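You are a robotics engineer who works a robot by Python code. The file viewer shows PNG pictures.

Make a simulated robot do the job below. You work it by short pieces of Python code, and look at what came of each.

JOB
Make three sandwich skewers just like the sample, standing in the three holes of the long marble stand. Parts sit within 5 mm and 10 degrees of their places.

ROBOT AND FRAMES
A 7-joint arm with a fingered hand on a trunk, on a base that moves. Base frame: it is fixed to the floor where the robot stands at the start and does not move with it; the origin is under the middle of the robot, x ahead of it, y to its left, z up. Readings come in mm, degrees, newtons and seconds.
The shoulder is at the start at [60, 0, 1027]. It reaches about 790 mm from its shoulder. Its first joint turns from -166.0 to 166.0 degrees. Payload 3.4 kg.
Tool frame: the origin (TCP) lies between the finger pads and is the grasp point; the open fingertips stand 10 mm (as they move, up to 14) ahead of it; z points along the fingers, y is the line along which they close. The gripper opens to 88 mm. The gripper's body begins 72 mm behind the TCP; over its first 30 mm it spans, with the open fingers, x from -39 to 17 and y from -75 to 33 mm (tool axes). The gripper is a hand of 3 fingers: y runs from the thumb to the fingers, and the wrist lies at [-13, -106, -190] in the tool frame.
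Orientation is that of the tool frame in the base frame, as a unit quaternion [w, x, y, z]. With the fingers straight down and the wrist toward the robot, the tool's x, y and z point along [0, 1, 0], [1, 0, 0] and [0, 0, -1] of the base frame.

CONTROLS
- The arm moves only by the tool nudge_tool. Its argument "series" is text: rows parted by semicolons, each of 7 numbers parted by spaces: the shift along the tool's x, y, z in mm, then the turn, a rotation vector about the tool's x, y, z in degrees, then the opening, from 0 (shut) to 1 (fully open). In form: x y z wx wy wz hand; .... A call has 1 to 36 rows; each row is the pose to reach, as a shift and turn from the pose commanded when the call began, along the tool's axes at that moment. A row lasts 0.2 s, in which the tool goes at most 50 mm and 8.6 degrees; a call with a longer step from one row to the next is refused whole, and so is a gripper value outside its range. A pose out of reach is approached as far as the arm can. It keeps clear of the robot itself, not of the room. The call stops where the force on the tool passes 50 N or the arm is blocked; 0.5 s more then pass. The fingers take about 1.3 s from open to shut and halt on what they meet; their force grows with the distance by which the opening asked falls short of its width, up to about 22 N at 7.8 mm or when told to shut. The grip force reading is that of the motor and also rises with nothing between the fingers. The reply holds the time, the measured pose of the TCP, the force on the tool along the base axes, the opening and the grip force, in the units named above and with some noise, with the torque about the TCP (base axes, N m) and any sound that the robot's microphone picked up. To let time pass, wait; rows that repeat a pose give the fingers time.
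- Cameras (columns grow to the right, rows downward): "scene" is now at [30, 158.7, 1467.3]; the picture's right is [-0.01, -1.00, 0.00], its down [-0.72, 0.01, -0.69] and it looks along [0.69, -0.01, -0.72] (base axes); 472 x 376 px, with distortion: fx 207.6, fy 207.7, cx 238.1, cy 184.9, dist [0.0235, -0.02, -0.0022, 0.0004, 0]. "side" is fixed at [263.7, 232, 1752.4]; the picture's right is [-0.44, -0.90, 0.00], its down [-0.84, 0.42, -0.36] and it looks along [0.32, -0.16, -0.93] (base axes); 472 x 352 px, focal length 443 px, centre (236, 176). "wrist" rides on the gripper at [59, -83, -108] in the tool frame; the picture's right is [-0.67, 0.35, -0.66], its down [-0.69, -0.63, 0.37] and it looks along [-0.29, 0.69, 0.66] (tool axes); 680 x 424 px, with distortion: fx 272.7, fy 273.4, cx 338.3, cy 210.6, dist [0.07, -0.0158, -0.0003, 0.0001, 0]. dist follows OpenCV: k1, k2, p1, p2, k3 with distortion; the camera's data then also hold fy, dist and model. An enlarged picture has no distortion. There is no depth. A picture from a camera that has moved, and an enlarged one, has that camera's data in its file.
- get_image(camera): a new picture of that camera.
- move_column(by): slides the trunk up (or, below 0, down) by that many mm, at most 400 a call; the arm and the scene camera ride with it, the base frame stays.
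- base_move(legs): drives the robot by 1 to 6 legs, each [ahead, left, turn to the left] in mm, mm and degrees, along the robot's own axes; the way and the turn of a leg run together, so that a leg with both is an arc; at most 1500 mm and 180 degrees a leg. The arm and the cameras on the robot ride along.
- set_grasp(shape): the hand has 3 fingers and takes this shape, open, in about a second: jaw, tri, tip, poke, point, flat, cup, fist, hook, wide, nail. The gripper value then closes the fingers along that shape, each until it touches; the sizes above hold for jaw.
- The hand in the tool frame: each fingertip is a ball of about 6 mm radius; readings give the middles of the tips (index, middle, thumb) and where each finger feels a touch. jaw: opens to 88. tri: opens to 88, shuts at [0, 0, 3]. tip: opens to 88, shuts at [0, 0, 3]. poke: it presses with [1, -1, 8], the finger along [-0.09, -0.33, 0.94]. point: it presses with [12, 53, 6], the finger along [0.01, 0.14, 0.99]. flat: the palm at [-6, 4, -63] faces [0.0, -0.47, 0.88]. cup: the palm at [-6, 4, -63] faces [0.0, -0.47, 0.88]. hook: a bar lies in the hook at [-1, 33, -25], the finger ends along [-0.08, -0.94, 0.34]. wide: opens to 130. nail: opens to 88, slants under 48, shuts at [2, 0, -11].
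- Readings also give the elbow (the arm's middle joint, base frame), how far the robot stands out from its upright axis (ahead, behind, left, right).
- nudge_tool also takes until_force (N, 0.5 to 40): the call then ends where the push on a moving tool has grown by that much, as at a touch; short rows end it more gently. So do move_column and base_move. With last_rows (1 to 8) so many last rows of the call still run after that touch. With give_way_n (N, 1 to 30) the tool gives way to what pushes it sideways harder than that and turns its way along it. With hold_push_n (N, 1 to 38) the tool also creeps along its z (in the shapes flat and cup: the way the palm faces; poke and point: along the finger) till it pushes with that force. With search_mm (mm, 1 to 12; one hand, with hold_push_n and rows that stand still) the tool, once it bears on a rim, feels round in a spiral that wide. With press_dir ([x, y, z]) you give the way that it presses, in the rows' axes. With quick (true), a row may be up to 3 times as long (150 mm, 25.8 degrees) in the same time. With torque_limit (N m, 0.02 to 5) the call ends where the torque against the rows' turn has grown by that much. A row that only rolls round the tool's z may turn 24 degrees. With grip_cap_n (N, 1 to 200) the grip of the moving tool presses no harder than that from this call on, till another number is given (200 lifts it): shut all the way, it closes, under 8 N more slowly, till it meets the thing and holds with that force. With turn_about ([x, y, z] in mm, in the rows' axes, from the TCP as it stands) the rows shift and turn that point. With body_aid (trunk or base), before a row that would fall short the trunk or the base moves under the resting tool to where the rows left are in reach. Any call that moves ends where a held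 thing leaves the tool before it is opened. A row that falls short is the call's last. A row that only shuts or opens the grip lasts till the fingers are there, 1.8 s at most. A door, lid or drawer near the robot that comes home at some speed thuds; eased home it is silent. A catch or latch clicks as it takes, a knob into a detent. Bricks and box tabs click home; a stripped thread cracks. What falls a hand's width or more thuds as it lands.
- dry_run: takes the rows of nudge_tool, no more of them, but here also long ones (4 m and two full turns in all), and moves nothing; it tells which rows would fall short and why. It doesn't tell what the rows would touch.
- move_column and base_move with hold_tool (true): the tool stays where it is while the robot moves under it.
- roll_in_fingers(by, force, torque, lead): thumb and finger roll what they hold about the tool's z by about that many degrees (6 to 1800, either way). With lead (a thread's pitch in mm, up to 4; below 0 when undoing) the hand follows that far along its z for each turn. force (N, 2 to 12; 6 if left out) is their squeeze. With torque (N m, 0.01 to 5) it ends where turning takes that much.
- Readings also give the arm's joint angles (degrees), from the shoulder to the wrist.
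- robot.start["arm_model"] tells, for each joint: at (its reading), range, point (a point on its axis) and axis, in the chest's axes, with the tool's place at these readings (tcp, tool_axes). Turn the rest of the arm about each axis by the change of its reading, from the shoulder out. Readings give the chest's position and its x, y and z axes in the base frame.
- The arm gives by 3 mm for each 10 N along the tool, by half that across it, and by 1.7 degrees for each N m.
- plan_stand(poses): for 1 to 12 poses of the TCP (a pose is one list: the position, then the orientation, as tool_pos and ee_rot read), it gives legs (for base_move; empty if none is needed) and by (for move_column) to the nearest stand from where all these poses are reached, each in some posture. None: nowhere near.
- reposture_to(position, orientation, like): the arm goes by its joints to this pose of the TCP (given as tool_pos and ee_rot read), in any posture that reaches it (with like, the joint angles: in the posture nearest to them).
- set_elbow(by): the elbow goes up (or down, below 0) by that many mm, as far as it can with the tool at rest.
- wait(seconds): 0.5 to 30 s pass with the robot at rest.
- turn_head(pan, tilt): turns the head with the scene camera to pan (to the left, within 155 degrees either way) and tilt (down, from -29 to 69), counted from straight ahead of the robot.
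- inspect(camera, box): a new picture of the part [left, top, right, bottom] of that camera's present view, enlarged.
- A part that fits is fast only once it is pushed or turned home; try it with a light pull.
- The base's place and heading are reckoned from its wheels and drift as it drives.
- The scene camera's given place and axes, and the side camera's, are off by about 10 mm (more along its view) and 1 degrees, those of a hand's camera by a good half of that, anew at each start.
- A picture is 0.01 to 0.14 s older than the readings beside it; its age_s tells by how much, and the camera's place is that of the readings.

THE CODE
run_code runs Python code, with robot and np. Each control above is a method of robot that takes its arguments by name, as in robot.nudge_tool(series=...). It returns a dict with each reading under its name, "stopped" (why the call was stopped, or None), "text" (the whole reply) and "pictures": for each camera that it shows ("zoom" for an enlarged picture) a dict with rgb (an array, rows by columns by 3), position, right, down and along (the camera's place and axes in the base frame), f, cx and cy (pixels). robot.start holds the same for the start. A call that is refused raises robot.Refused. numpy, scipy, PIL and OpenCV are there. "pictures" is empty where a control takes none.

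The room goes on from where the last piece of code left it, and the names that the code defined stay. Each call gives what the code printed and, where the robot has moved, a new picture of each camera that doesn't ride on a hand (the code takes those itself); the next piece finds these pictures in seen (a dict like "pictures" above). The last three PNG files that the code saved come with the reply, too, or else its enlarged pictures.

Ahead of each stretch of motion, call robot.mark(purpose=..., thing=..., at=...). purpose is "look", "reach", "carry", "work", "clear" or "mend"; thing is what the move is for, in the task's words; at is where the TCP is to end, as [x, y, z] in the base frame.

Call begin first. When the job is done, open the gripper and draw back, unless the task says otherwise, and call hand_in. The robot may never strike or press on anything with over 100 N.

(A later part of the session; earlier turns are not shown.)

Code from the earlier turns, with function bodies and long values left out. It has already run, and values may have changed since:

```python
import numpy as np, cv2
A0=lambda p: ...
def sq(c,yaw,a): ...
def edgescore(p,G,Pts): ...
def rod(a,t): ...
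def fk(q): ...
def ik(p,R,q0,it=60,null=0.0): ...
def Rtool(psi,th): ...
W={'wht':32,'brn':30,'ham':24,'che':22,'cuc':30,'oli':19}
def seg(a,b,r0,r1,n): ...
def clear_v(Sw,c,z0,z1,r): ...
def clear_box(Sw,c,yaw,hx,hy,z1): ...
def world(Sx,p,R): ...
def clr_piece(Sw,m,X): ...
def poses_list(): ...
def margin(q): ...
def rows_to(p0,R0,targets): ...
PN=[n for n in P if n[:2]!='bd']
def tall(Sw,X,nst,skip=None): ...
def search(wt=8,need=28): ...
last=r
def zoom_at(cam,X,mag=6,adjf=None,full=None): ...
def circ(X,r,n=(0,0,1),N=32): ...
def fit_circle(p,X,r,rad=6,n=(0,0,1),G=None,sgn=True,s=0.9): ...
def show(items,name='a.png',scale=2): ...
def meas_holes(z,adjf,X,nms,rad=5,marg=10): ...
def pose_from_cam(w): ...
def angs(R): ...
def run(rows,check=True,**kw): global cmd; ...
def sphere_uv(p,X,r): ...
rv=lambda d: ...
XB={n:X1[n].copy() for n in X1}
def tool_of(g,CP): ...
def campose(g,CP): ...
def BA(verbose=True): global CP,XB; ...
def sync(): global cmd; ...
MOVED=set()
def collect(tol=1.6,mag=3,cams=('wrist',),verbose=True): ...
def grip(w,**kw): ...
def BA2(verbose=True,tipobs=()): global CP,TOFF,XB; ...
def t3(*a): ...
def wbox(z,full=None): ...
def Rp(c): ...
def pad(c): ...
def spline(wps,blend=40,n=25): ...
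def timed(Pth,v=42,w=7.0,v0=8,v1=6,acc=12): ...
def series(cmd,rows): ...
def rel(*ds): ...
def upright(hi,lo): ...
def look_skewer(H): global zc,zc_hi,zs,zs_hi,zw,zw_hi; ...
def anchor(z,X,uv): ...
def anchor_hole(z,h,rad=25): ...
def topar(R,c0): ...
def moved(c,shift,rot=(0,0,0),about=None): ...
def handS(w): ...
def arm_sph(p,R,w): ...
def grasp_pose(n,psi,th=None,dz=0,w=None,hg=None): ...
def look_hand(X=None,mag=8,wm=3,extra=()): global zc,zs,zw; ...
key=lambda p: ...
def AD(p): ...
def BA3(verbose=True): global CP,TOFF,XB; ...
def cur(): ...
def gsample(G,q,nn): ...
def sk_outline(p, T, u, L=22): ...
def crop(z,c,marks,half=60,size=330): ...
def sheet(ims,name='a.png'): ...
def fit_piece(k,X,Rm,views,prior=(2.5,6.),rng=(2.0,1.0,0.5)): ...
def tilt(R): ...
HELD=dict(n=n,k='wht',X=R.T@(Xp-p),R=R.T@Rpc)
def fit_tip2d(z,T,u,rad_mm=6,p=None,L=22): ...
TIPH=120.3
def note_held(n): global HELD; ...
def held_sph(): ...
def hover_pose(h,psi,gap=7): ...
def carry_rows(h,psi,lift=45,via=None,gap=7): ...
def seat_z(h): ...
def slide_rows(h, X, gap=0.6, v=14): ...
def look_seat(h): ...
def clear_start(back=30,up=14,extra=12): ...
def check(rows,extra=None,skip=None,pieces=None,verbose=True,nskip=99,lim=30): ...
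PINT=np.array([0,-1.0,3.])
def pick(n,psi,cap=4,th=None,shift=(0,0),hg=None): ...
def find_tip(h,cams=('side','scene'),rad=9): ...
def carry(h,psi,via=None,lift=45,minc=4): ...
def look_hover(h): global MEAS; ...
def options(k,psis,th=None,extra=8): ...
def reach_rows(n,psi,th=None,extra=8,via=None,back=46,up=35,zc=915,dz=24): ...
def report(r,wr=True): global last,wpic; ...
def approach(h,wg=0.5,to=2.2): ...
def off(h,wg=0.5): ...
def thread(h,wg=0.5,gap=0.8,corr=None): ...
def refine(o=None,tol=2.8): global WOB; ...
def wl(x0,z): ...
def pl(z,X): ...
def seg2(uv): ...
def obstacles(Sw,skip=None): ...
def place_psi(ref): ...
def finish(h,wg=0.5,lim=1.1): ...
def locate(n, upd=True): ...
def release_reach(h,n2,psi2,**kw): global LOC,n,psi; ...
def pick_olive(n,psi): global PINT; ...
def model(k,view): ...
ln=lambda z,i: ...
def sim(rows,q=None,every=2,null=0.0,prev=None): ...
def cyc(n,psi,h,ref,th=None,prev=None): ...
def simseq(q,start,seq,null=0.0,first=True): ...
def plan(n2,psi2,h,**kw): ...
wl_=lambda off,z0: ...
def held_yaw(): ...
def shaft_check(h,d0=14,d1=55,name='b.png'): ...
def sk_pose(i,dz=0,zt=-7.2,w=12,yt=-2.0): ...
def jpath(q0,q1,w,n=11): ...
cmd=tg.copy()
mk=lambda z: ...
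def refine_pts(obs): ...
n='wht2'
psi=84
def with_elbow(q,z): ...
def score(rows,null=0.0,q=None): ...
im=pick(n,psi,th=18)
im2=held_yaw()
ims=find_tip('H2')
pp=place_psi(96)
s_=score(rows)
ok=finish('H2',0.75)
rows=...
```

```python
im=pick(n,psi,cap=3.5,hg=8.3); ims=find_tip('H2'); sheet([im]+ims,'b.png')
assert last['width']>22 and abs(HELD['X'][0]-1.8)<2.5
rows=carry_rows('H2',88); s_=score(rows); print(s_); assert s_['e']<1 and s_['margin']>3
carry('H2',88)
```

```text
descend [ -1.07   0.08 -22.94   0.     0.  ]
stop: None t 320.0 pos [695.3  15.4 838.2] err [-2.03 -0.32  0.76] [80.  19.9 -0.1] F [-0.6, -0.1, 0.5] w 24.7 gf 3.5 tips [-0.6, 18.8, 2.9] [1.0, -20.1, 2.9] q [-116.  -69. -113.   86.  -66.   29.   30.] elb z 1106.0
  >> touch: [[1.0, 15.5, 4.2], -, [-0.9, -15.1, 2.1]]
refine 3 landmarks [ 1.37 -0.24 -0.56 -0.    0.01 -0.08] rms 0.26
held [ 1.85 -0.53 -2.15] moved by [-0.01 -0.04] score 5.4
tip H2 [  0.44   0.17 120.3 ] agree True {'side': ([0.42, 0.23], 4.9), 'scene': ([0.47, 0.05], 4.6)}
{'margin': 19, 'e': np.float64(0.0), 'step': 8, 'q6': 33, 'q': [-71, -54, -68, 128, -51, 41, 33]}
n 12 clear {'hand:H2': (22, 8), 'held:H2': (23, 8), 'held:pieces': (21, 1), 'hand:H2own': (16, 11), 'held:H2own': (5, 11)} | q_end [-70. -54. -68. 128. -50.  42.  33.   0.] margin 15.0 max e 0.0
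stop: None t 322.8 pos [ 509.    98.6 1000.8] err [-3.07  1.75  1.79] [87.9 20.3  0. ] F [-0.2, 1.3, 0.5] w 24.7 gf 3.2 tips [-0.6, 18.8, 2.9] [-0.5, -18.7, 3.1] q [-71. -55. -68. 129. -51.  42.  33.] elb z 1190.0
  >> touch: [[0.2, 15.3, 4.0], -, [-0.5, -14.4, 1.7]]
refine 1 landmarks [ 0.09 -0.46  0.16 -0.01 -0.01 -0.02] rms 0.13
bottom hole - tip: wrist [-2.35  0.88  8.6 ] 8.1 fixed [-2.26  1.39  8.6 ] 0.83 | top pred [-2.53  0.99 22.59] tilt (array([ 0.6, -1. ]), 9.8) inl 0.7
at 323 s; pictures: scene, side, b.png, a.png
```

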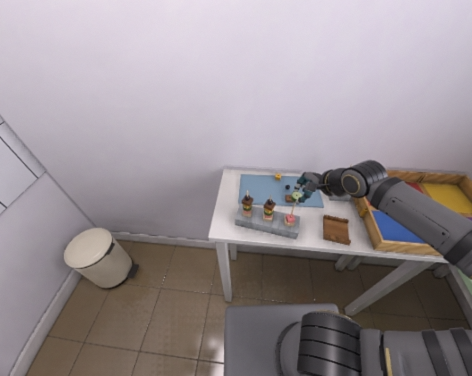

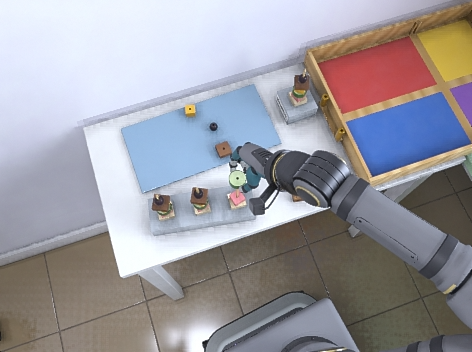

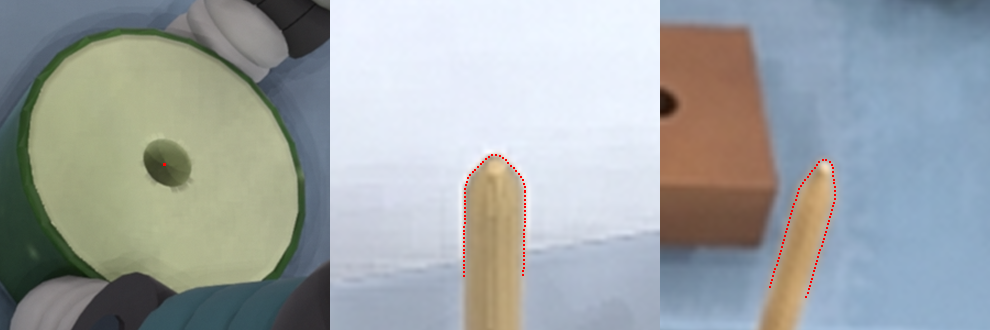

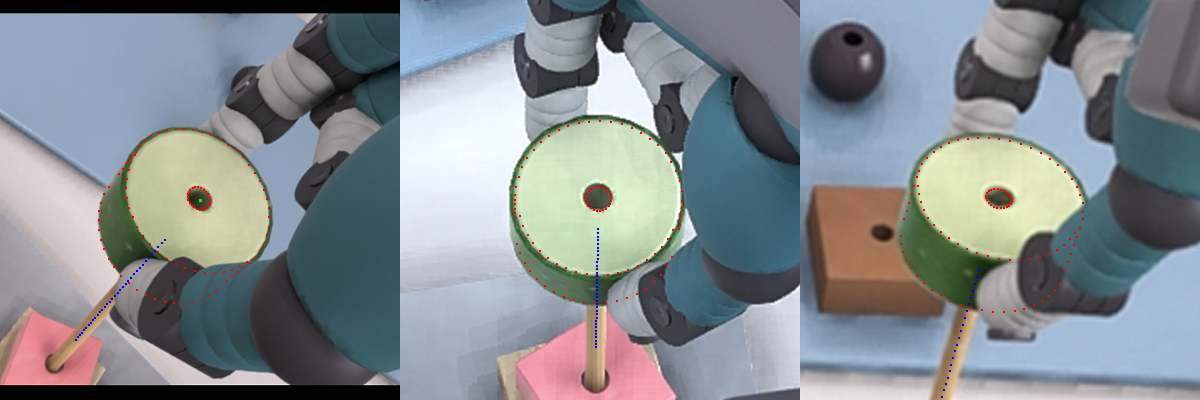

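```python
ok=finish('H2',0.75); print(ok)
sync()
for ps,th_ in((70.3,18),(64,18),(60,18),(60,16)):
    g=grasp_pose('che1',ps,th=th_,w=31); Sw,q,er=arm_sph(g[:3],Rp(g),31); c_=obstacles(Sw); pc=sorted((round(clr_piece(Sw,m,XB)),m) for m in PN if m!='che1' and m not in MOVED)[:1]
    c,a,rows=reach_rows('che1',ps,th=th_,extra=9,back=42,up=35,via=[pad([620,45,935,78,19,36]),pad([740,84,905,ps+2,th_,31])]); print(ps,th_,{k:round(v) for k,v in c_.items() if v<60},pc,score(np.vstack([rows,[g]])))
```

```text
stop: None t 323.8 pos [513.2  95.4 993.5] err [ 1.39 -1.19 -0.71] [87.9 20.3  0. ] F [0.0, -0.4, -0.4] w 24.7 gf 3.3 tips [-0.6, 18.8, 2.9] [-0.5, -18.7, 3.1] q [-72. -55. -69. 128. -52.  41.  34.] elb z 1185.4
  >> touch: [[1.0, 15.3, 4.3], -, [-1.3, -14.8, 1.6]]
refine 1 landmarks [-0.16 -2.03 -0.11 -0.03  0.01 -0.05] rms 0.24
bottom hole - tip: wrist [ 0.54 -1.65  2.05] 8.2 fixed [ 0.33 -0.91  2.05] 0.85 | top pred [ 0.48 -1.45 16.05] tilt (array([ 1.1, -0.7]), 9.0) inl 0.72
off 1.1615685577275976
n 13 clear {'hand:H2own': (11, 3)} | q_end [-76. -50. -87. 136. -64.  23.  39.   0.] margin 11.0 max e 0.0
stop: None t 327.0 pos [511.7  96.8 901.8] err [-0.01  0.47 -0.71] [87.9 20.3  0. ] F [0.5, -0.2, 0.0] w 23.8 gf 3.4 tips [-0.6, 18.8, 2.9] [-0.5, -20.1, 3.0] q [-77. -50. -88. 136. -63.  22.  39.] elb z 1195.2
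  >> touch: [[-0.5, 15.3, 4.1], -, [-0.7, -14.7, 3.0]]
top - seat [-0.24  0.7   0.06]
True
70.3 18 {'table': 9, 'wall': 12, 'H2': 51} [(31, 'oli2')] {'margin': 18, 'e': np.float64(0.0), 'step': 11, 'q6': 30, 'q': [-141, -66, -125, 73, -76, 30, 60]}
64 18 {'table': 9, 'wall': 13, 'H2': 48} [(34, 'oli2')] {'margin': 18, 'e': np.float64(0.0), 'step': 12, 'q6': 30, 'q': [-144, -63, -129, 75, -80, 30, 73]}
60 18 {'table': 9, 'wall': 15, 'H2': 47} [(35, 'oli2')] {'margin': 15, 'e': np.float64(0.0), 'step': 12, 'q6': 29, 'q': [-146, -61, -132, 75, -82, 31, 81]}
60 16 {'table': 9, 'wall': 14, 'H2': 50} [(36, 'oli2')] {'margin': 15, 'e': np.float64(0.0), 'step': 13, 'q6': 29, 'q': [-147, -61, -132, 74, -82, 33, 79]}
at 327 s; pictures: scene, side, b.png, a.png
```

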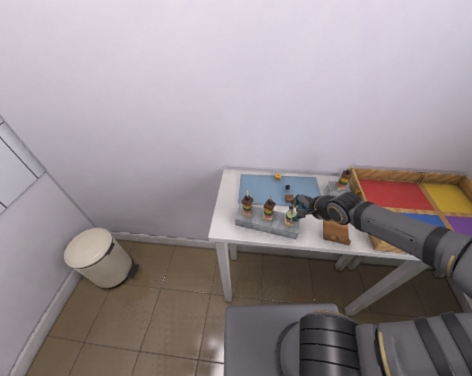

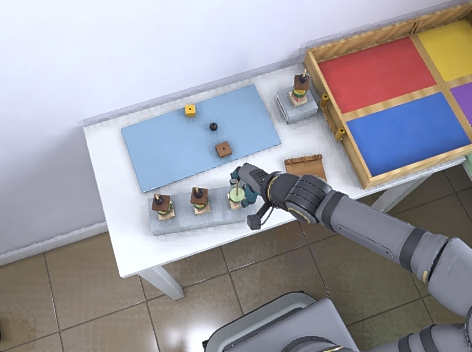

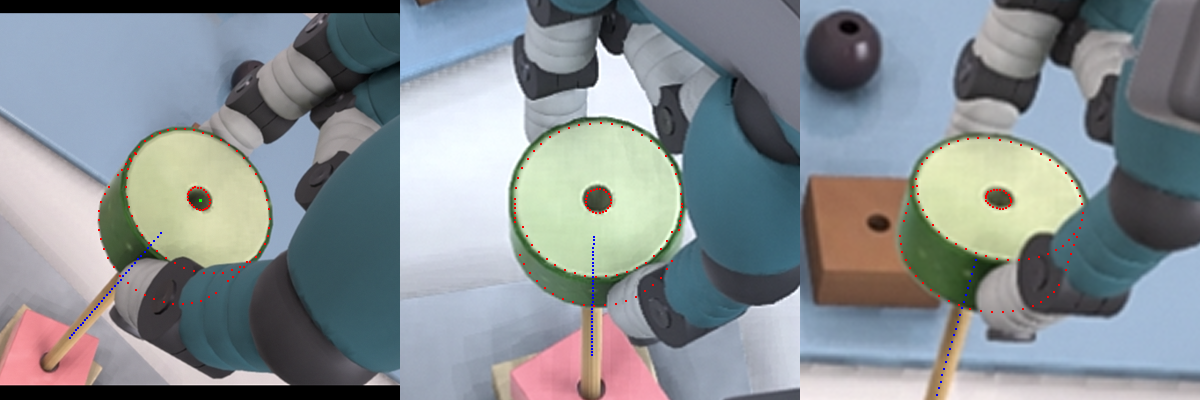

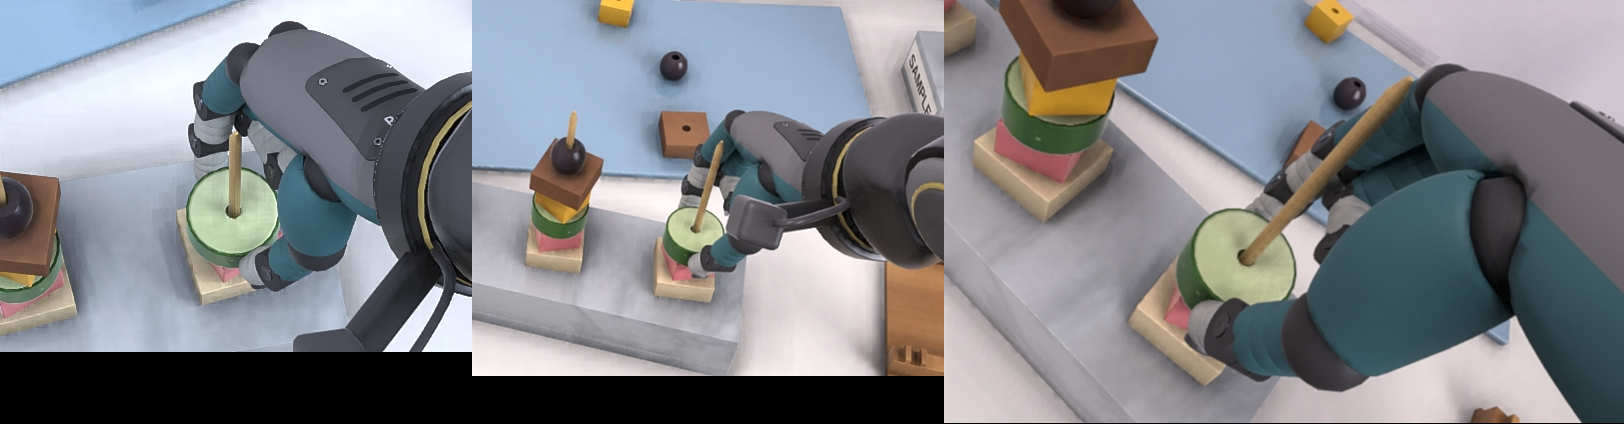

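```python
q=np.array(last['joint angles'],float)
for pc_,pb_ in((41,57),(131,57),(131,147)):
    print('---',pc_,pb_); simseq(q,cmd.copy(),[('che1',70,'H2',pc_,18),('brn1',86,'H2',pb_,14),('oli2',85,'H2',90,18)],null=0.005,first=False)
for k,ps,th_,z0 in(('che',41,18,914.3),('che',131,18,914.3),('brn',57,14,931.2),('brn',147,14,931.2)):
    s=pad([0,0,0,ps,th_]); s[:3]=np.r_[XB['H2'][:2],z0]-Rp(s)@PINT; print(k,ps,{a:round(v) for a,v in obstacles(world(handS(W[k]+12),s[:3],Rp(s)),'H2').items() if v<60})
```

```text
--- 41 57
che1 70 pick [-141  -66 -124   73  -77   31   61] [ 353  -10 1114] seat [-60 -13 -56 143 -80  29 124] e 0 margin 4 maxstep 25
brn1 86 pick [-113  -58 -114  105  -79   24   46] [ 263  -74 1151] seat [-62 -23 -61 141 -73  28  95] e 0 margin 2 maxstep 14
oli2 85 pick [-122  -69 -112   86  -70   30   33] [ 301  -71 1106] seat [-73 -52 -77 133 -56  33  33] e 0 margin 6 maxstep 16
--- 131 57
che1 70 pick [-141  -66 -124   73  -77   31   61] [ 353  -10 1114] seat [-91 -72 -87 114 -43  56 -21] e 0 margin 11 maxstep 12
brn1 86 pick [-121  -48 -126  105  -58   14   34] [ 274  -39 1186] seat [-42 -14 -43 140 -60  20  86] e 0 margin 7 maxstep 26
oli2 85 pick [-125  -63 -121   86  -57   24   27] [ 306  -55 1130] seat [-71 -44 -77 133 -44  27  25] e 0 margin 6 maxstep 27
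--- 131 147
che1 70 pick [-141  -66 -124   73  -77   31   61] [ 353  -10 1114] seat [-91 -72 -87 114 -43  56 -21] e 0 margin 11 maxstep 12
brn1 86 pick [-121  -48 -126  105  -58   14   34] [ 274  -39 1186] seat [-96 -68 -88 107 -35  64 -39] e 0 margin 12 maxstep 10
oli2 85 pick [-129  -58 -127   86  -44   21   19] [ 311  -40 1146] seat [-69 -38 -77 133 -32  24  14] e 0 margin 14 maxstep 11
che 41 {'stand': 48, 'H1': 38, 'H2': 11}
che 131 {'stand': 48, 'H1': 21, 'H2': 11}
brn 57 {'H1': 44, 'H2': 8}
brn 147 {'H1': 15, 'H2': 8}
at 327 s; pictures: none, as the robot has not moved
```

```python
release_reach('H2','che1',68,th=18,extra=9,back=42,up=35,via=[pad([620,45,935,79,19,36]),pad([740,84,905,70,18,31])])
```

```text
n 12 clear {'hand:wall': (12, 11), 'hand:H2own': (14, 0), 'hand:H2': (29, 3)} | q_end [-141.  -63. -125.   74.  -74.   32.   62.    0.] margin 12.0 max e 0.0
stop: None t 328.3 pos [511.7  96.9 901.8] err [ 0.32 -0.49  0.03] [87.9 20.3  0. ] F [0.2, -0.4, 0.0] w 41.5 gf 0.0 tips [0.0, 27.6, 3.9] [-0.6, -27.6, 2.4] q [-77. -50. -88. 136. -63.  22.  39.] elb z 1195.2
stop: None t 331.3 pos [765.6  90.5 862. ] err [ 0.97 -1.15 -0.9 ] [67.9 18.  -0.4] F [0.2, -0.6, -0.5] w 31.4 gf 0.1 tips [-0.1, 21.7, 2.7] [0.0, -22.0, 2.6] q [-141.  -63. -124.   73.  -74.   33.   61.] elb z 1125.8
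no landmarks
target che1 seen at [-0.66  0.46] score 7.4 (array([-1. ,  0.6]), -20.4) inl 0.82
at 331 s; pictures: scene, side, a.png
```

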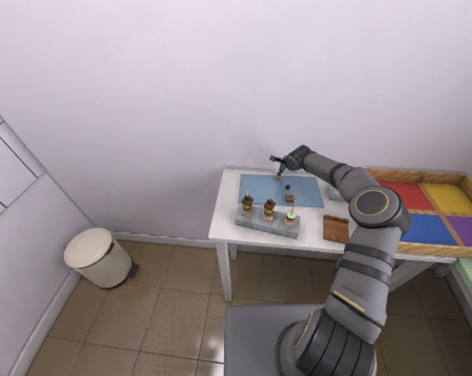

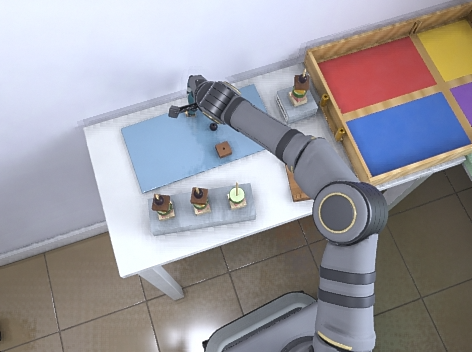

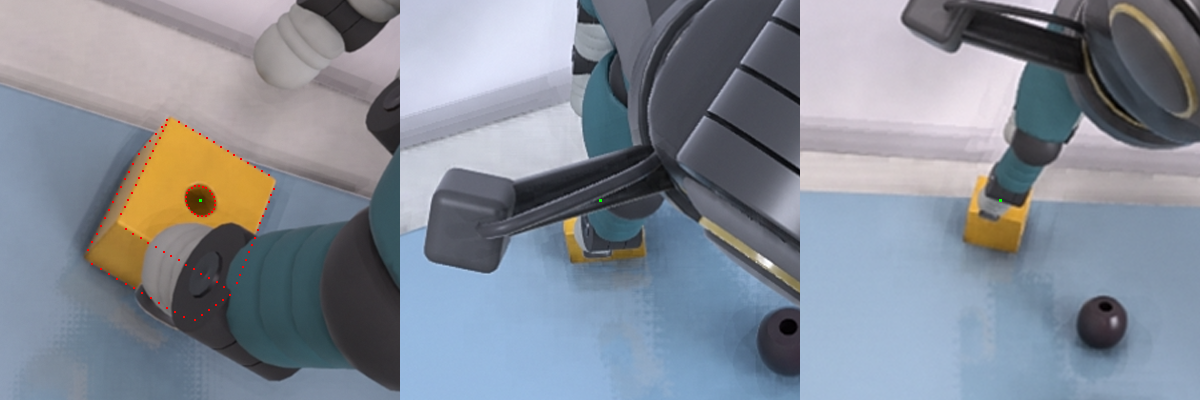

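```python
im=pick(n,psi,th=18,shift=(-0.4,0.3)); im2=held_yaw(); ims=find_tip('H2'); sheet([im,im2]+ims,'b.png'); pp=place_psi(130); print(pp)
assert last['width']>14
e=hover_pose('H2',pp); via=[pad([690,88,950,80,18,0]),pad([565,92,1012,pp-8,18,0])]
rows=carry_rows('H2',pp,via=via); s_=score(rows); print(s_); assert s_['e']<1 and s_['margin']>3
carry('H2',pp,via=via)
```

```text
descend [ -1.4    0.82 -23.57   0.     0.  ]
stop: None t 334.1 pos [763.5  91.9 839. ] err [-0.73 -0.05  0.1 ] [67.9 18.  -0.4] F [-0.2, 0.2, 0.8] w 16.8 gf 4.2 tips [-0.3, 15.0, 4.2] [-0.4, -14.9, 2.3] q [-142.  -65. -127.   74.  -76.   30.   64.] elb z 1119.2
  >> touch: [[-0.1, 10.2, 3.4], -, [-0.7, -11.3, 2.5]]
refine 1 landmarks [ 1.49 -0.77  0.57 -0.    0.01  0.01] rms 0.14
held [ 1.09  0.39 -4.11] moved by [1.02 0.1 ] score 6.4
held tilt, yaw (array([-0. ,  0.2]), -19.9) was -19.7 inl 0.87
tip H2 [ -0.68   1.57 120.3 ] agree True {'side': ([-0.6, 1.58], 4.7), 'scene': ([-0.82, 1.55], 4.8)}
128.7
{'margin': 12, 'e': np.float64(0.0), 'step': 11, 'q6': 34, 'q': [-91, -72, -73, 109, -43, 67, -11]}
n 15 clear {'hand:wall': (15, 0), 'hand:H2': (25, 11), 'held:H2': (22, 11), 'hand:H2own': (16, 14), 'held:H2own': (5, 14)} | q_end [-91. -72. -73. 109. -42.  67. -12.   0.] margin 12.0 max e 0.0
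stop: None t 337.7 pos [ 508.9   99.1 1002.4] err [-1.11 -0.11  0.98] [128.7  18.1   0.2] F [-0.4, 0.7, 0.0] w 15.1 gf 4.6 tips [-0.3, 15.0, 4.2] [1.3, -14.9, 2.8] q [-89. -68. -75. 109. -38.  65. -15.] elb z 1131.5
  >> touch: [[-0.3, 10.7, 3.7], -, [1.3, -11.4, 2.9]]
no landmarks
bottom hole - tip: wrist [-3.51 -0.64  7.45] 8.2 fixed [-2.36 -0.24  7.45] 0.94 | top pred [-1.61 -0.39 25.44] tilt (array([1.3, 0.8]), 38.7) inl 0.85
at 338 s; pictures: scene, side, b.png, a.png
```

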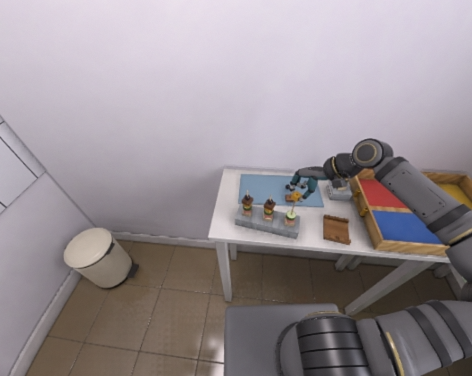

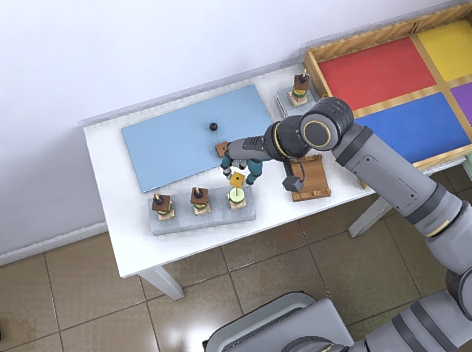

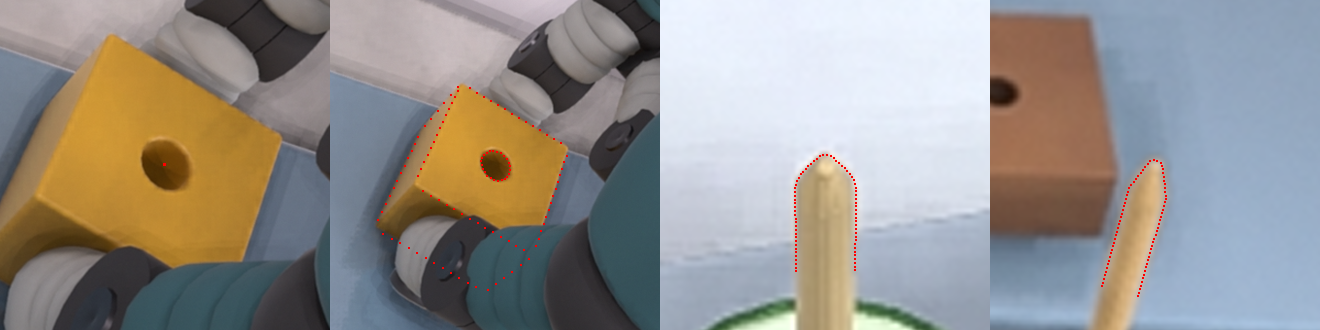

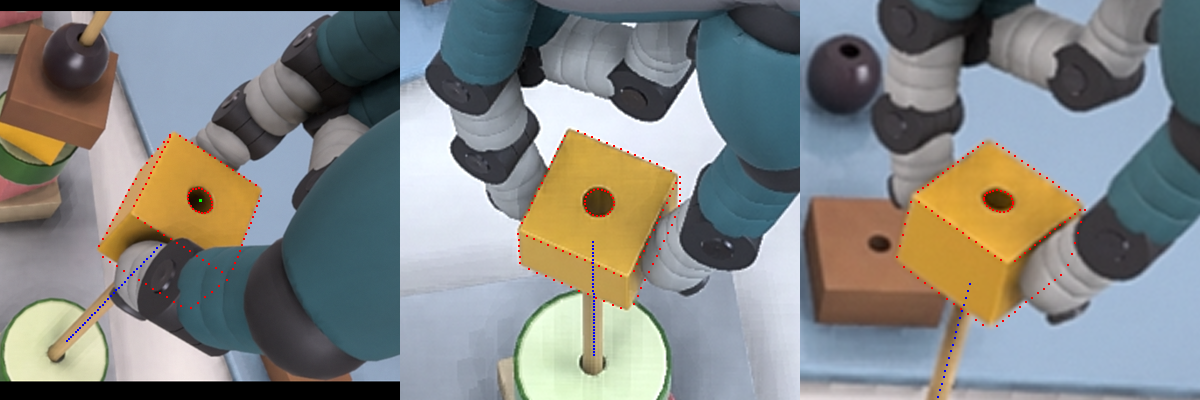

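```python
ok=finish('H2',0.9); print(ok)
sync()
for ps,th_ in((85.9,14),(85.9,18),(92,14)):
    g=grasp_pose('brn1',ps,th=th_,w=39); Sw,q,er=arm_sph(g[:3],Rp(g),39); c_=obstacles(Sw); pc=sorted((round(clr_piece(Sw,m,XB)),m) for m in PN if m!='brn1' and m not in MOVED)[:1]
    c,a,rows=reach_rows('brn1',ps,th=th_,extra=9,back=42,up=25,via=[pad([620,55,920,ps+8,th_,39])]); print(ps,th_,{k:round(v) for k,v in c_.items() if v<60},pc,score(np.vstack([rows,[g]])))
    w0=cmd[5]; cmd[5]=c[5]; check(np.vstack([rows,[g]]),pieces='brn1',skip='H2',nskip=3,lim=45); cmd[5]=w0
```

```text
stop: None t 338.7 pos [512.5  99.3 995.4] err [ 1.64  0.19 -1.21] [128.7  18.2   0.1] F [-0.6, 0.3, -0.7] w 15.1 gf 4.4 tips [-0.3, 15.0, 4.2] [1.3, -14.9, 2.8] q [-90. -68. -76. 109. -38.  64. -15.] elb z 1130.3
  >> touch: [[-0.5, 11.3, 4.6], -, [1.3, -10.5, 2.5]]
no landmarks
bottom hole - tip: wrist [ 1.3  -0.52  1.37] 7.9 fixed [ 0.41 -0.48  1.37] 0.96 | top pred [ 2.23 -0.36 19.36] tilt (array([1.2, 0.7]), 38.7) inl 0.85
off 0.6967795800471434
n 12 clear {'hand:H1': (25, 11), 'hand:H2own': (7, 3)} | q_end [-90. -73. -86. 115. -44.  55. -18.   0.] margin 11.0 max e 0.0
stop: None t 341.5 pos [511.2  96.5 919.5] err [-1.21 -1.29  0.59] [128.8  17.8  -0.1] F [-0.4, -0.9, 0.8] w 16.0 gf 4.1 tips [-0.3, 15.0, 4.2] [0.3, -14.4, 3.0] q [-89. -67. -89. 115. -38.  52. -23.] elb z 1130.9
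  >> touch: [[-0.2, 11.4, 4.3], -, [-0.5, -10.9, 2.4]]
top - seat [ 0.78 -0.66  0.78]
True
85.9 14 {'stand': 56, 'table': 7, 'H1': 32, 'H2': 16} [(11, 'oli2')] {'margin': 18, 'e': np.float64(0.0), 'step': 9, 'q6': 13, 'q': [-123, -46, -129, 105, -52, 13, 30]}
n 12 clear {'hand:H1': (27, 0), 'hand:H2own': (14, 0), 'hand:pieces': (11, 11), 'hand:H2': (16, 9)} | q_end [-123.  -46. -129.  106.  -52.   12.   30.    0.] margin 17.0 max e 0.0
85.9 18 {'stand': 56, 'table': 7, 'H1': 40, 'H2': 15} [(12, 'oli2')] {'margin': 18, 'e': np.float64(0.0), 'step': 8, 'q6': 14, 'q': [-118, -50, -125, 105, -48, 14, 25]}
n 12 clear {'hand:H1': (27, 0), 'hand:H2own': (14, 0), 'hand:pieces': (12, 11), 'hand:H2': (15, 11)} | q_end [-118.  -50. -125.  105.  -48.   13.   25.    0.] margin 17.0 max e 0.0
92 14 {'stand': 58, 'table': 7, 'H1': 38, 'H2': 12} [(12, 'oli2')] {'margin': 18, 'e': np.float64(0.0), 'step': 8, 'q6': 18, 'q': [-117, -53, -122, 103, -51, 18, 19]}
n 11 clear {'hand:H1': (27, 0), 'hand:H2own': (14, 0), 'hand:pieces': (12, 10), 'hand:H2': (12, 10)} | q_end [-117.  -53. -122.  103.  -51.   18.   19.    0.] margin 17.0 max e 0.0
at 341 s; pictures: scene, side, b.png, a.png
```

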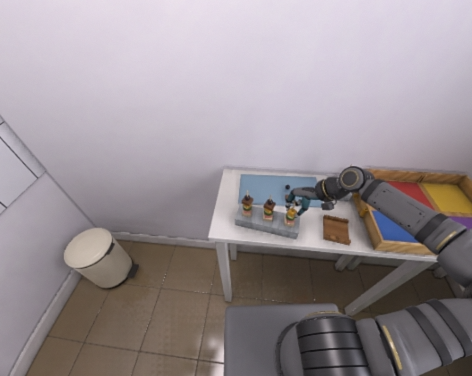

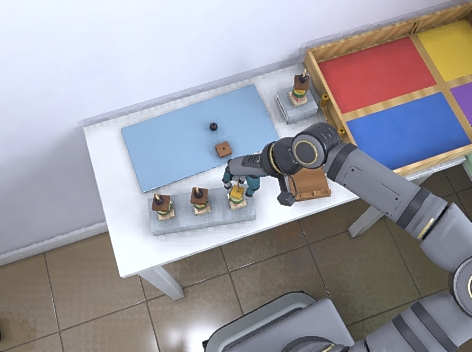

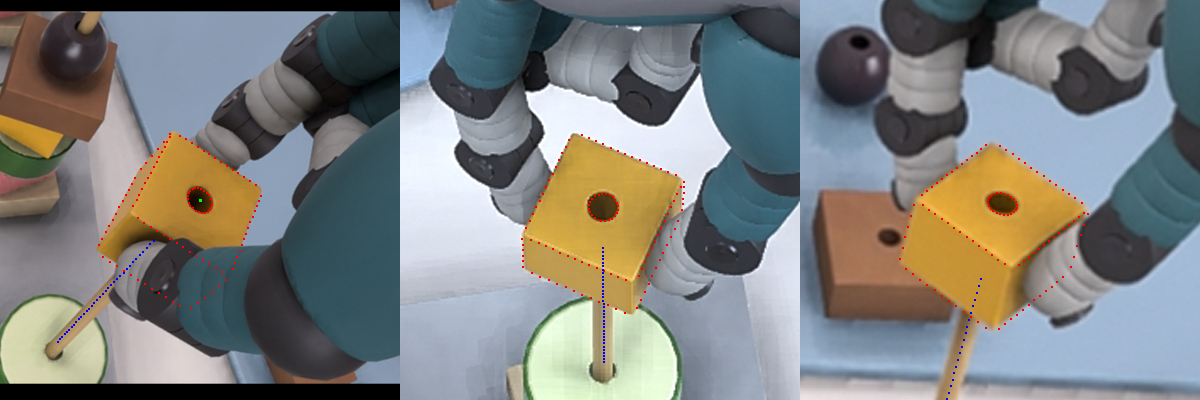

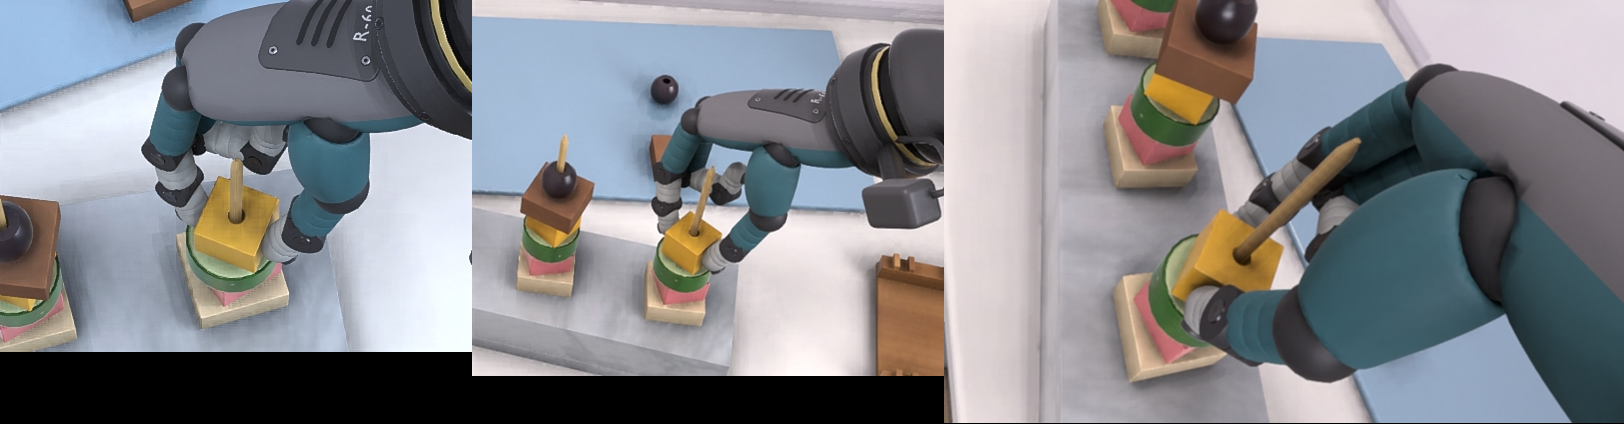

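```python
for ps in(78,81,84):
  for th_ in(11,14,18):
    g=grasp_pose('brn1',ps,th=th_,w=39); c,a,rows=reach_rows('brn1',ps,th=th_,extra=9,back=42,up=25,via=[pad([628,50,920,ps+8,th_,39])])
    w0=cmd[5]; cmd[5]=c[5]; w_=check(np.vstack([rows,[g]]),pieces='brn1',skip='H2',nskip=3,verbose=False); cmd[5]=w0
    print(ps,th_,{a+':'+b:v[0] for (a,b),v in w_.items() if v[0]<40 and b not in('table',)},score(np.vstack([rows,[g]])))
```

```text
78 11 {'hand:H1': 20, 'hand:H2own': 14, 'hand:pieces': 12, 'hand:H2': 21, 'arm:H2': 27} {'margin': 2, 'e': np.float64(0.0), 'step': 10, 'q6': 8, 'q': [-138, -36, -145, 108, -59, 8, 53]}
78 14 {'hand:H1': 25, 'hand:H2own': 14, 'hand:pieces': 12, 'hand:H2': 24, 'arm:H2': 33} {'margin': 5, 'e': np.float64(0.0), 'step': 10, 'q6': 7, 'q': [-134, -38, -142, 108, -53, 7, 46]}
78 18 {'hand:H1': 27, 'hand:H2own': 14, 'hand:pieces': 13, 'hand:H2': 21} {'margin': 11, 'e': np.float64(0.0), 'step': 9, 'q6': 7, 'q': [-128, -41, -136, 108, -48, 7, 39]}
81 11 {'hand:H1': 21, 'hand:H2own': 14, 'hand:pieces': 12, 'hand:H2': 22, 'arm:H2': 32} {'margin': 7, 'e': np.float64(0.0), 'step': 10, 'q6': 9, 'q': [-133, -38, -140, 107, -57, 9, 46]}
81 14 {'hand:H1': 27, 'hand:H2own': 14, 'hand:pieces': 12, 'hand:H2': 21, 'arm:H2': 38} {'margin': 11, 'e': np.float64(0.0), 'step': 10, 'q6': 9, 'q': [-129, -41, -136, 107, -53, 9, 40]}
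81 18 {'hand:H1': 27, 'hand:H2own': 14, 'hand:pieces': 12, 'hand:H2': 18} {'margin': 16, 'e': np.float64(0.0), 'step': 9, 'q6': 9, 'q': [-123, -44, -131, 107, -48, 9, 34]}
84 11 {'hand:H1': 24, 'hand:H2own': 14, 'hand:pieces': 12, 'hand:H2': 19, 'arm:H2': 37} {'margin': 12, 'e': np.float64(0.0), 'step': 10, 'q6': 11, 'q': [-129, -41, -135, 106, -56, 11, 39]}
84 14 {'hand:H1': 27, 'hand:H2own': 14, 'hand:pieces': 12, 'hand:H2': 18} {'margin': 16, 'e': np.float64(0.0), 'step': 9, 'q6': 11, 'q': [-125, -44, -131, 106, -52, 11, 34]}
84 18 {'hand:H1': 27, 'hand:H2own': 14, 'hand:pieces': 12, 'hand:H2': 16} {'margin': 18, 'e': np.float64(0.0), 'step': 8, 'q6': 12, 'q': [-120, -48, -127, 105, -48, 12, 28]}
at 341 s; pictures: none, as the robot has not moved
```

```python
release_reach('H2','brn1',82,th=14,extra=9,back=42,up=25,via=[pad([628,50,920,90,14,39])])
g=grasp_pose('brn1',82,th=14); print(score(np.array([cmd+(g-cmd)*t for t in(.3,.6,.8,1)])))
zs=zoom_at('side',np.array([545,115,960.]),5,AD); zc=zoom_at('scene',np.array([545,115,960.]),5,AD); show([(zs,[]),(zc,[])],'b.png',1)
```

```text
n 11 clear {'hand:H1': (27, 0), 'hand:H2own': (14, 0), 'hand:pieces': (23, 10), 'hand:H2': (20, 9)} | q_end [-123.  -41. -129.  107.  -50.   13.   36.    0.] margin 17.0 max e 0.0
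stop: None t 342.9 pos [510.8  96.5 919.3] err [-0.65 -0.47  0.4 ] [128.8  17.8  -0.1] F [-0.3, 0.2, 1.4] w 31.0 gf 0.0 tips [-0.2, 22.7, 3.4] [-0.1, -24.0, 3.6] q [-89. -67. -89. 115. -38.  52. -23.] elb z 1130.9
stop: None t 345.6 pos [641.7  64.7 861. ] err [-0.07 -0.71 -0.73] [82.  14.2 -0. ] F [0.6, -0.1, 0.9] w 35.3 gf 0.0 tips [0.1, 24.2, 3.9] [0.0, -26.4, 3.4] q [-122.  -41. -128.  106.  -49.   14.   33.] elb z 1206.5
refine 1 landmarks [ 0.44 -1.01  0.87 -0.   -0.01 -0.01] rms 0.23
target brn1 seen at [-0.23  0.21] score 6.8 (array([-0.9,  0.1]), -4.1) inl 0.86
{'margin': 12, 'e': np.float64(0.0), 'step': 2, 'q6': 9, 'q': [-128, -42, -135, 107, -51, 9, 37]}
at 346 s; pictures: scene, side, a.png, b.png
```

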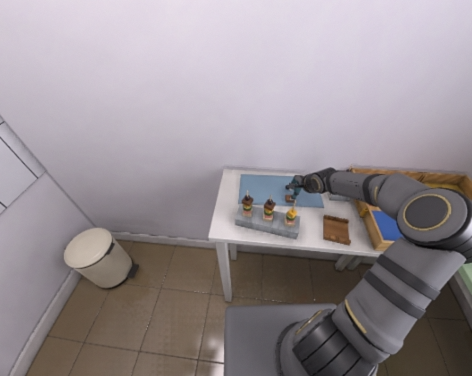

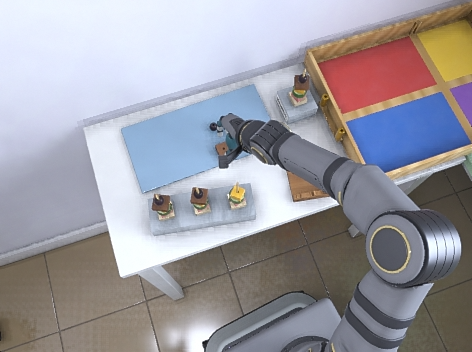

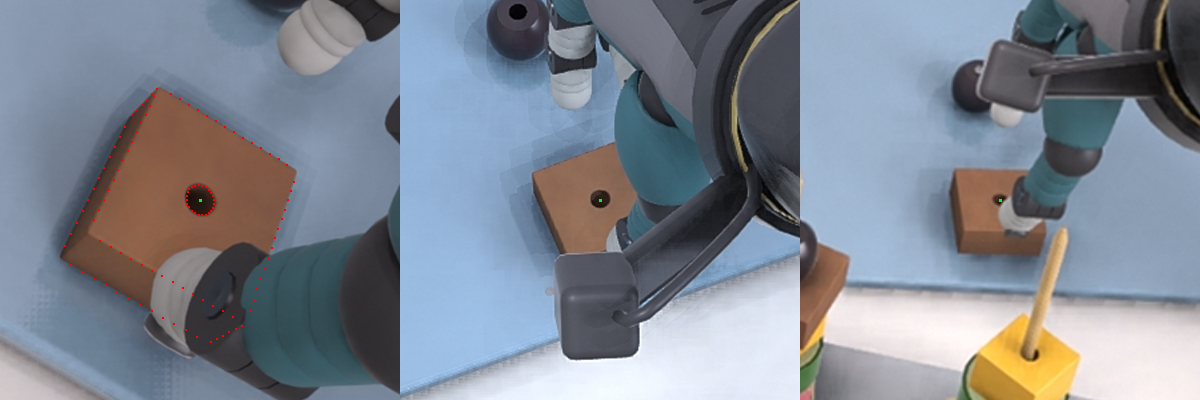

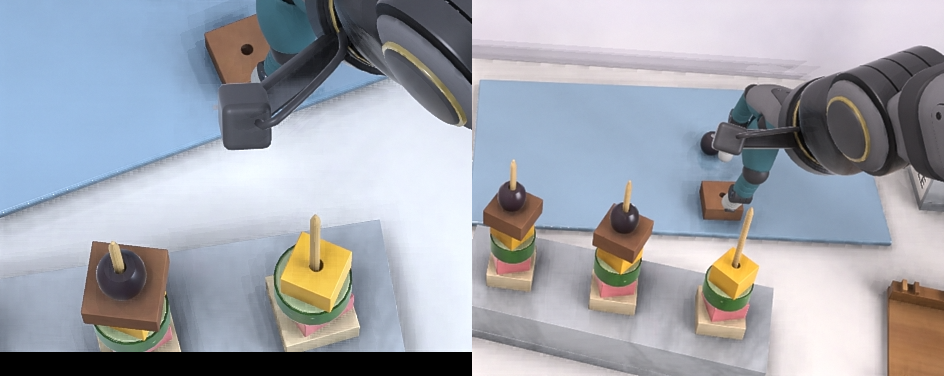

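```python
im=pick(n,psi,th=14); im2=held_yaw(); ims=find_tip('H2'); sheet([im,im2]+ims,'b.png')
assert last['width']>22
for ref in(55,143):
    pp=place_psi(ref); via=[pad([605,72,975,82+(pp-82)*.35,14,0]),pad([548,88,1013,82+(pp-82)*.85,14,0])]
    rows=carry_rows('H2',pp,via=via,lift=60); print(pp,score(rows)); check(rows,held_sph(),pieces=n,skip='H2',nskip=-3,lim=45)
    s=hover_pose('H2',pp); s[2]-=7+TIPH-62; print(' seat',s[:3],{a:round(v) for a,v in obstacles(world(handS(40),s[:3],Rp(s)),'H2').items() if v<60},score(np.vstack([rows,timed(spline([rows[-1],s]),v=15)])))
```

```text
descend [ -1.02   0.76 -24.63   0.     0.  ]
stop: None t 348.2 pos [641.4  68.2 837. ] err [-0.37  2.79 -0.73] [82.  14.2 -0. ] F [-0.3, 0.3, -0.4] w 22.4 gf 4.3 tips [-0.3, 17.5, 3.4] [0.5, -21.4, 3.6] q [-127.  -42. -135.  107.  -51.    9.   37.] elb z 1203.0
  >> touch: [[0.6, 14.4, 4.2], -, [0.1, -16.8, 2.6]]
refine 1 landmarks [-0.11 -0.3  -0.01  0.   -0.   -0.  ] rms 0.06
held [-0.47 -0.93 -2.1 ] moved by [-1.91  0.41] score 5.4
held tilt, yaw (array([-1.,  0.]), -5.2) was -4.1 inl 0.91
tip H2 [ -0.61   0.6  120.3 ] agree True {'side': ([-0.69, 0.65], 4.1), 'scene': ([-0.47, 0.5], 4.9)}
54.1 {'margin': 13, 'e': np.float64(0.0), 'step': 31, 'q6': 17, 'q': [-41, -23, -37, 134, -49, 36, 76]}
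n 11 clear {'hand:H1': (28, 0), 'hand:H2': (19, 0), 'hand:pieces': (18, 0), 'arm:H2': (40, 0), 'held:H2': (21, 7), 'held:pieces': (38, 0), 'hand:H2own': (18, 10), 'held:H2own': (5, 10)} | q_end [-39. -23. -36. 134. -48.  35.  75.   0.] margin 13.0 max e 0.0
 seat [511.84  98.53 934.44] {'H1': 41, 'H2': 6} {'margin': 7, 'e': np.float64(0.0), 'step': 31, 'q6': 17, 'q': [-37, -13, -37, 140, -59, 21, 89]}
144.1 {'margin': 19, 'e': np.float64(0.0), 'step': 11, 'q6': 18, 'q': [-95, -65, -79, 103, -32, 70, -33]}
n 15 clear {'hand:H1': (28, 0), 'hand:H2': (19, 0), 'hand:pieces': (18, 0), 'arm:H2': (40, 0), 'held:H2': (19, 11), 'held:pieces': (38, 0), 'hand:H2own': (17, 14), 'held:H2own': (5, 14)} | q_end [-94. -65. -79. 104. -32.  69. -32.   0.] margin 13.0 max e 0.0
 seat [510.29  99.62 934.44] {'H1': 16, 'H2': 5} {'margin': 15, 'e': np.float64(0.0), 'step': 11, 'q6': 18, 'q': [-94, -69, -86, 109, -37, 62, -35]}
at 348 s; pictures: scene, side, b.png
```

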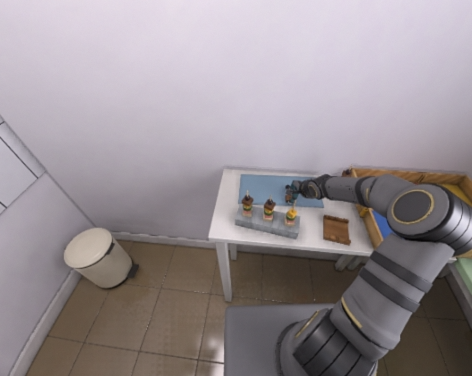

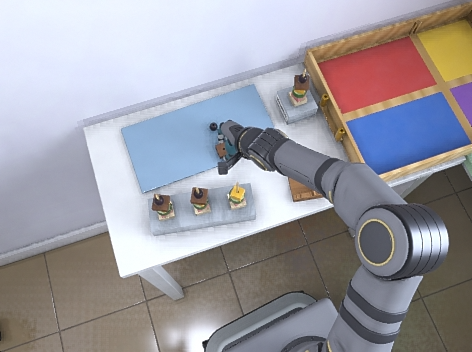

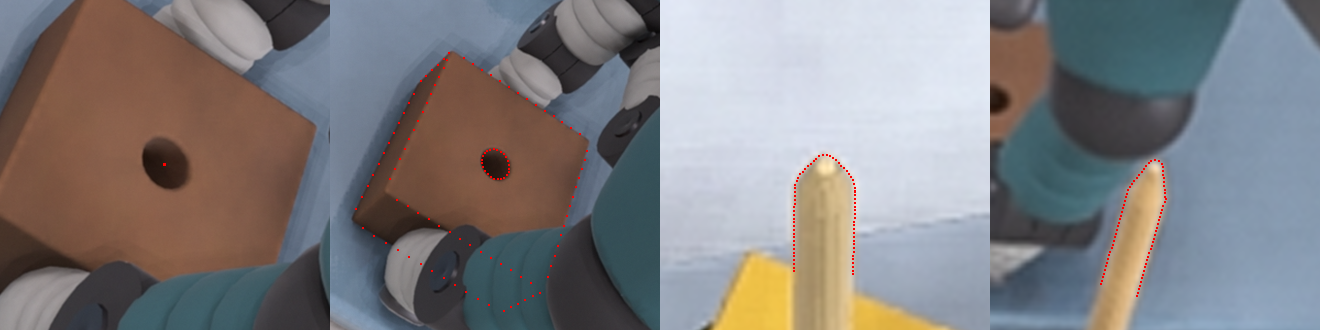

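```python
pp=place_psi(143)-0.5; via=[pad([605,72,975,82+(pp-82)*.35,14,0]),pad([548,88,1013,82+(pp-82)*.85,14,0])]
carry('H2',pp,via=via,lift=60)
```

```text
n 15 clear {'hand:H1': (28, 0), 'hand:H2': (19, 0), 'hand:pieces': (18, 0), 'held:H2': (19, 11), 'hand:H2own': (17, 14), 'held:H2own': (5, 14)} | q_end [-94. -65. -79. 104. -32.  69. -32.   0.] margin 13.0 max e 0.0
stop: None t 351.7 pos [511.4  98.2 998.7] err [ 1.1  -1.42 -1.04] [143.6  13.8   0.2] F [-0.5, -0.7, 0.5] w 22.3 gf 4.1 tips [-0.3, 17.5, 3.4] [-0.3, -19.8, 3.2] q [-95. -65. -79. 103. -32.  70. -32.] elb z 1141.3
  >> touch: [[0.1, 14.1, 2.9], -, [0.1, -16.2, 3.8]]
refine 1 landmarks [-0.07 -0.37 -0.08 -0.01  0.01 -0.01] rms 0.12
bottom hole - tip: wrist [ 1.12 -0.71  7.16] 6.6 fixed [ 0.94 -0.77  7.16] 0.94 | top pred [ 1.11 -1.13 21.16] tilt (array([-0.1, -0.4]), 55.5) inl 0.82
at 352 s; pictures: scene, side, a.png
```

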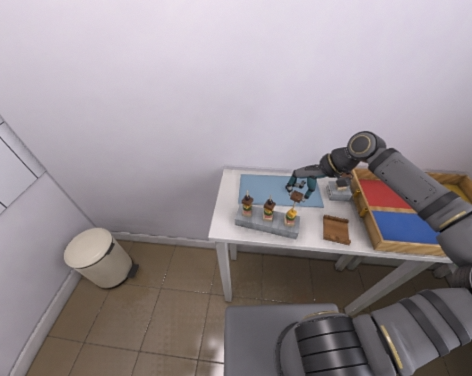

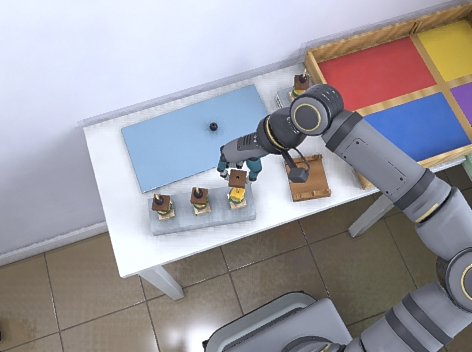

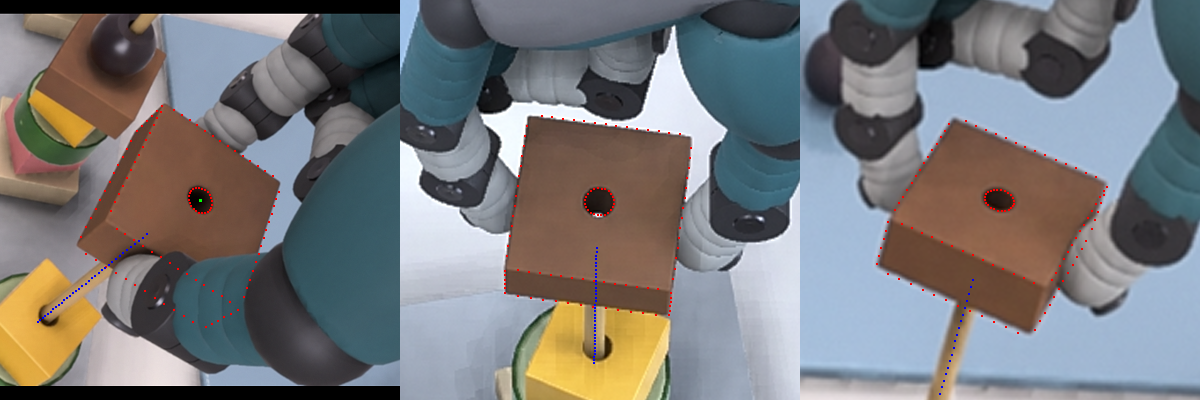

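```python
ok=finish('H2',0.8,lim=1.3); print(ok)
sync()
for ps in(85,95,105):
    g=grasp_pose('oli2',ps,w=30); c,a,rows=reach_rows('oli2',ps,extra=10,back=44,up=16,via=[pad([672,60,925,ps+6,17,31])])
    w0=cmd[5]; cmd[5]=c[5]; w_=check(np.vstack([rows,[g]]),pieces='oli2',skip='H2',nskip=3,verbose=False); cmd[5]=w0
    print(ps,{a+':'+b:v[0] for (a,b),v in w_.items() if v[0]<60 and b not in('table',)},score(np.vstack([rows,[g]])))
```

```text
n 11 clear {'hand:H1': (20, 10), 'hand:H2own': (6, 9)} | q_end [-94. -69. -86. 109. -37.  62. -35.   0.] margin 15.0 max e 0.0
stop: None t 354.4 pos [511.5  97.8 932.6] err [ 0.45 -0.86 -2.64] [143.6  13.9   0.1] F [-0.2, 0.2, -0.4] w 22.3 gf 3.9 tips [-0.3, 17.5, 3.4] [-0.3, -19.8, 3.2] q [-94. -69. -87. 109. -36.  62. -36.] elb z 1124.7
  >> touch: [[0.2, 13.8, 3.5], -, [-0.3, -15.5, 3.2]]
top - seat [ 0.79 -1.41 -1.24]
True
85 {'hand:H1': 20, 'hand:H2own': 12, 'hand:H2': 31} {'margin': 16, 'e': np.float64(0.0), 'step': 9, 'q6': 22, 'q': [-127, -60, -125, 86, -49, 22, 22]}
95 {'hand:H1': 20, 'hand:H2own': 12, 'hand:H2': 33} {'margin': 15, 'e': np.float64(0.0), 'step': 7, 'q6': 31, 'q': [-124, -68, -116, 80, -46, 31, 5]}
105 {'hand:H1': 20, 'hand:H2own': 12, 'hand:H2': 36} {'margin': 9, 'e': np.float64(0.0), 'step': 7, 'q6': 41, 'q': [-125, -75, -110, 73, -44, 41, -11]}
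at 354 s; pictures: scene, side, b.png, a.png
```

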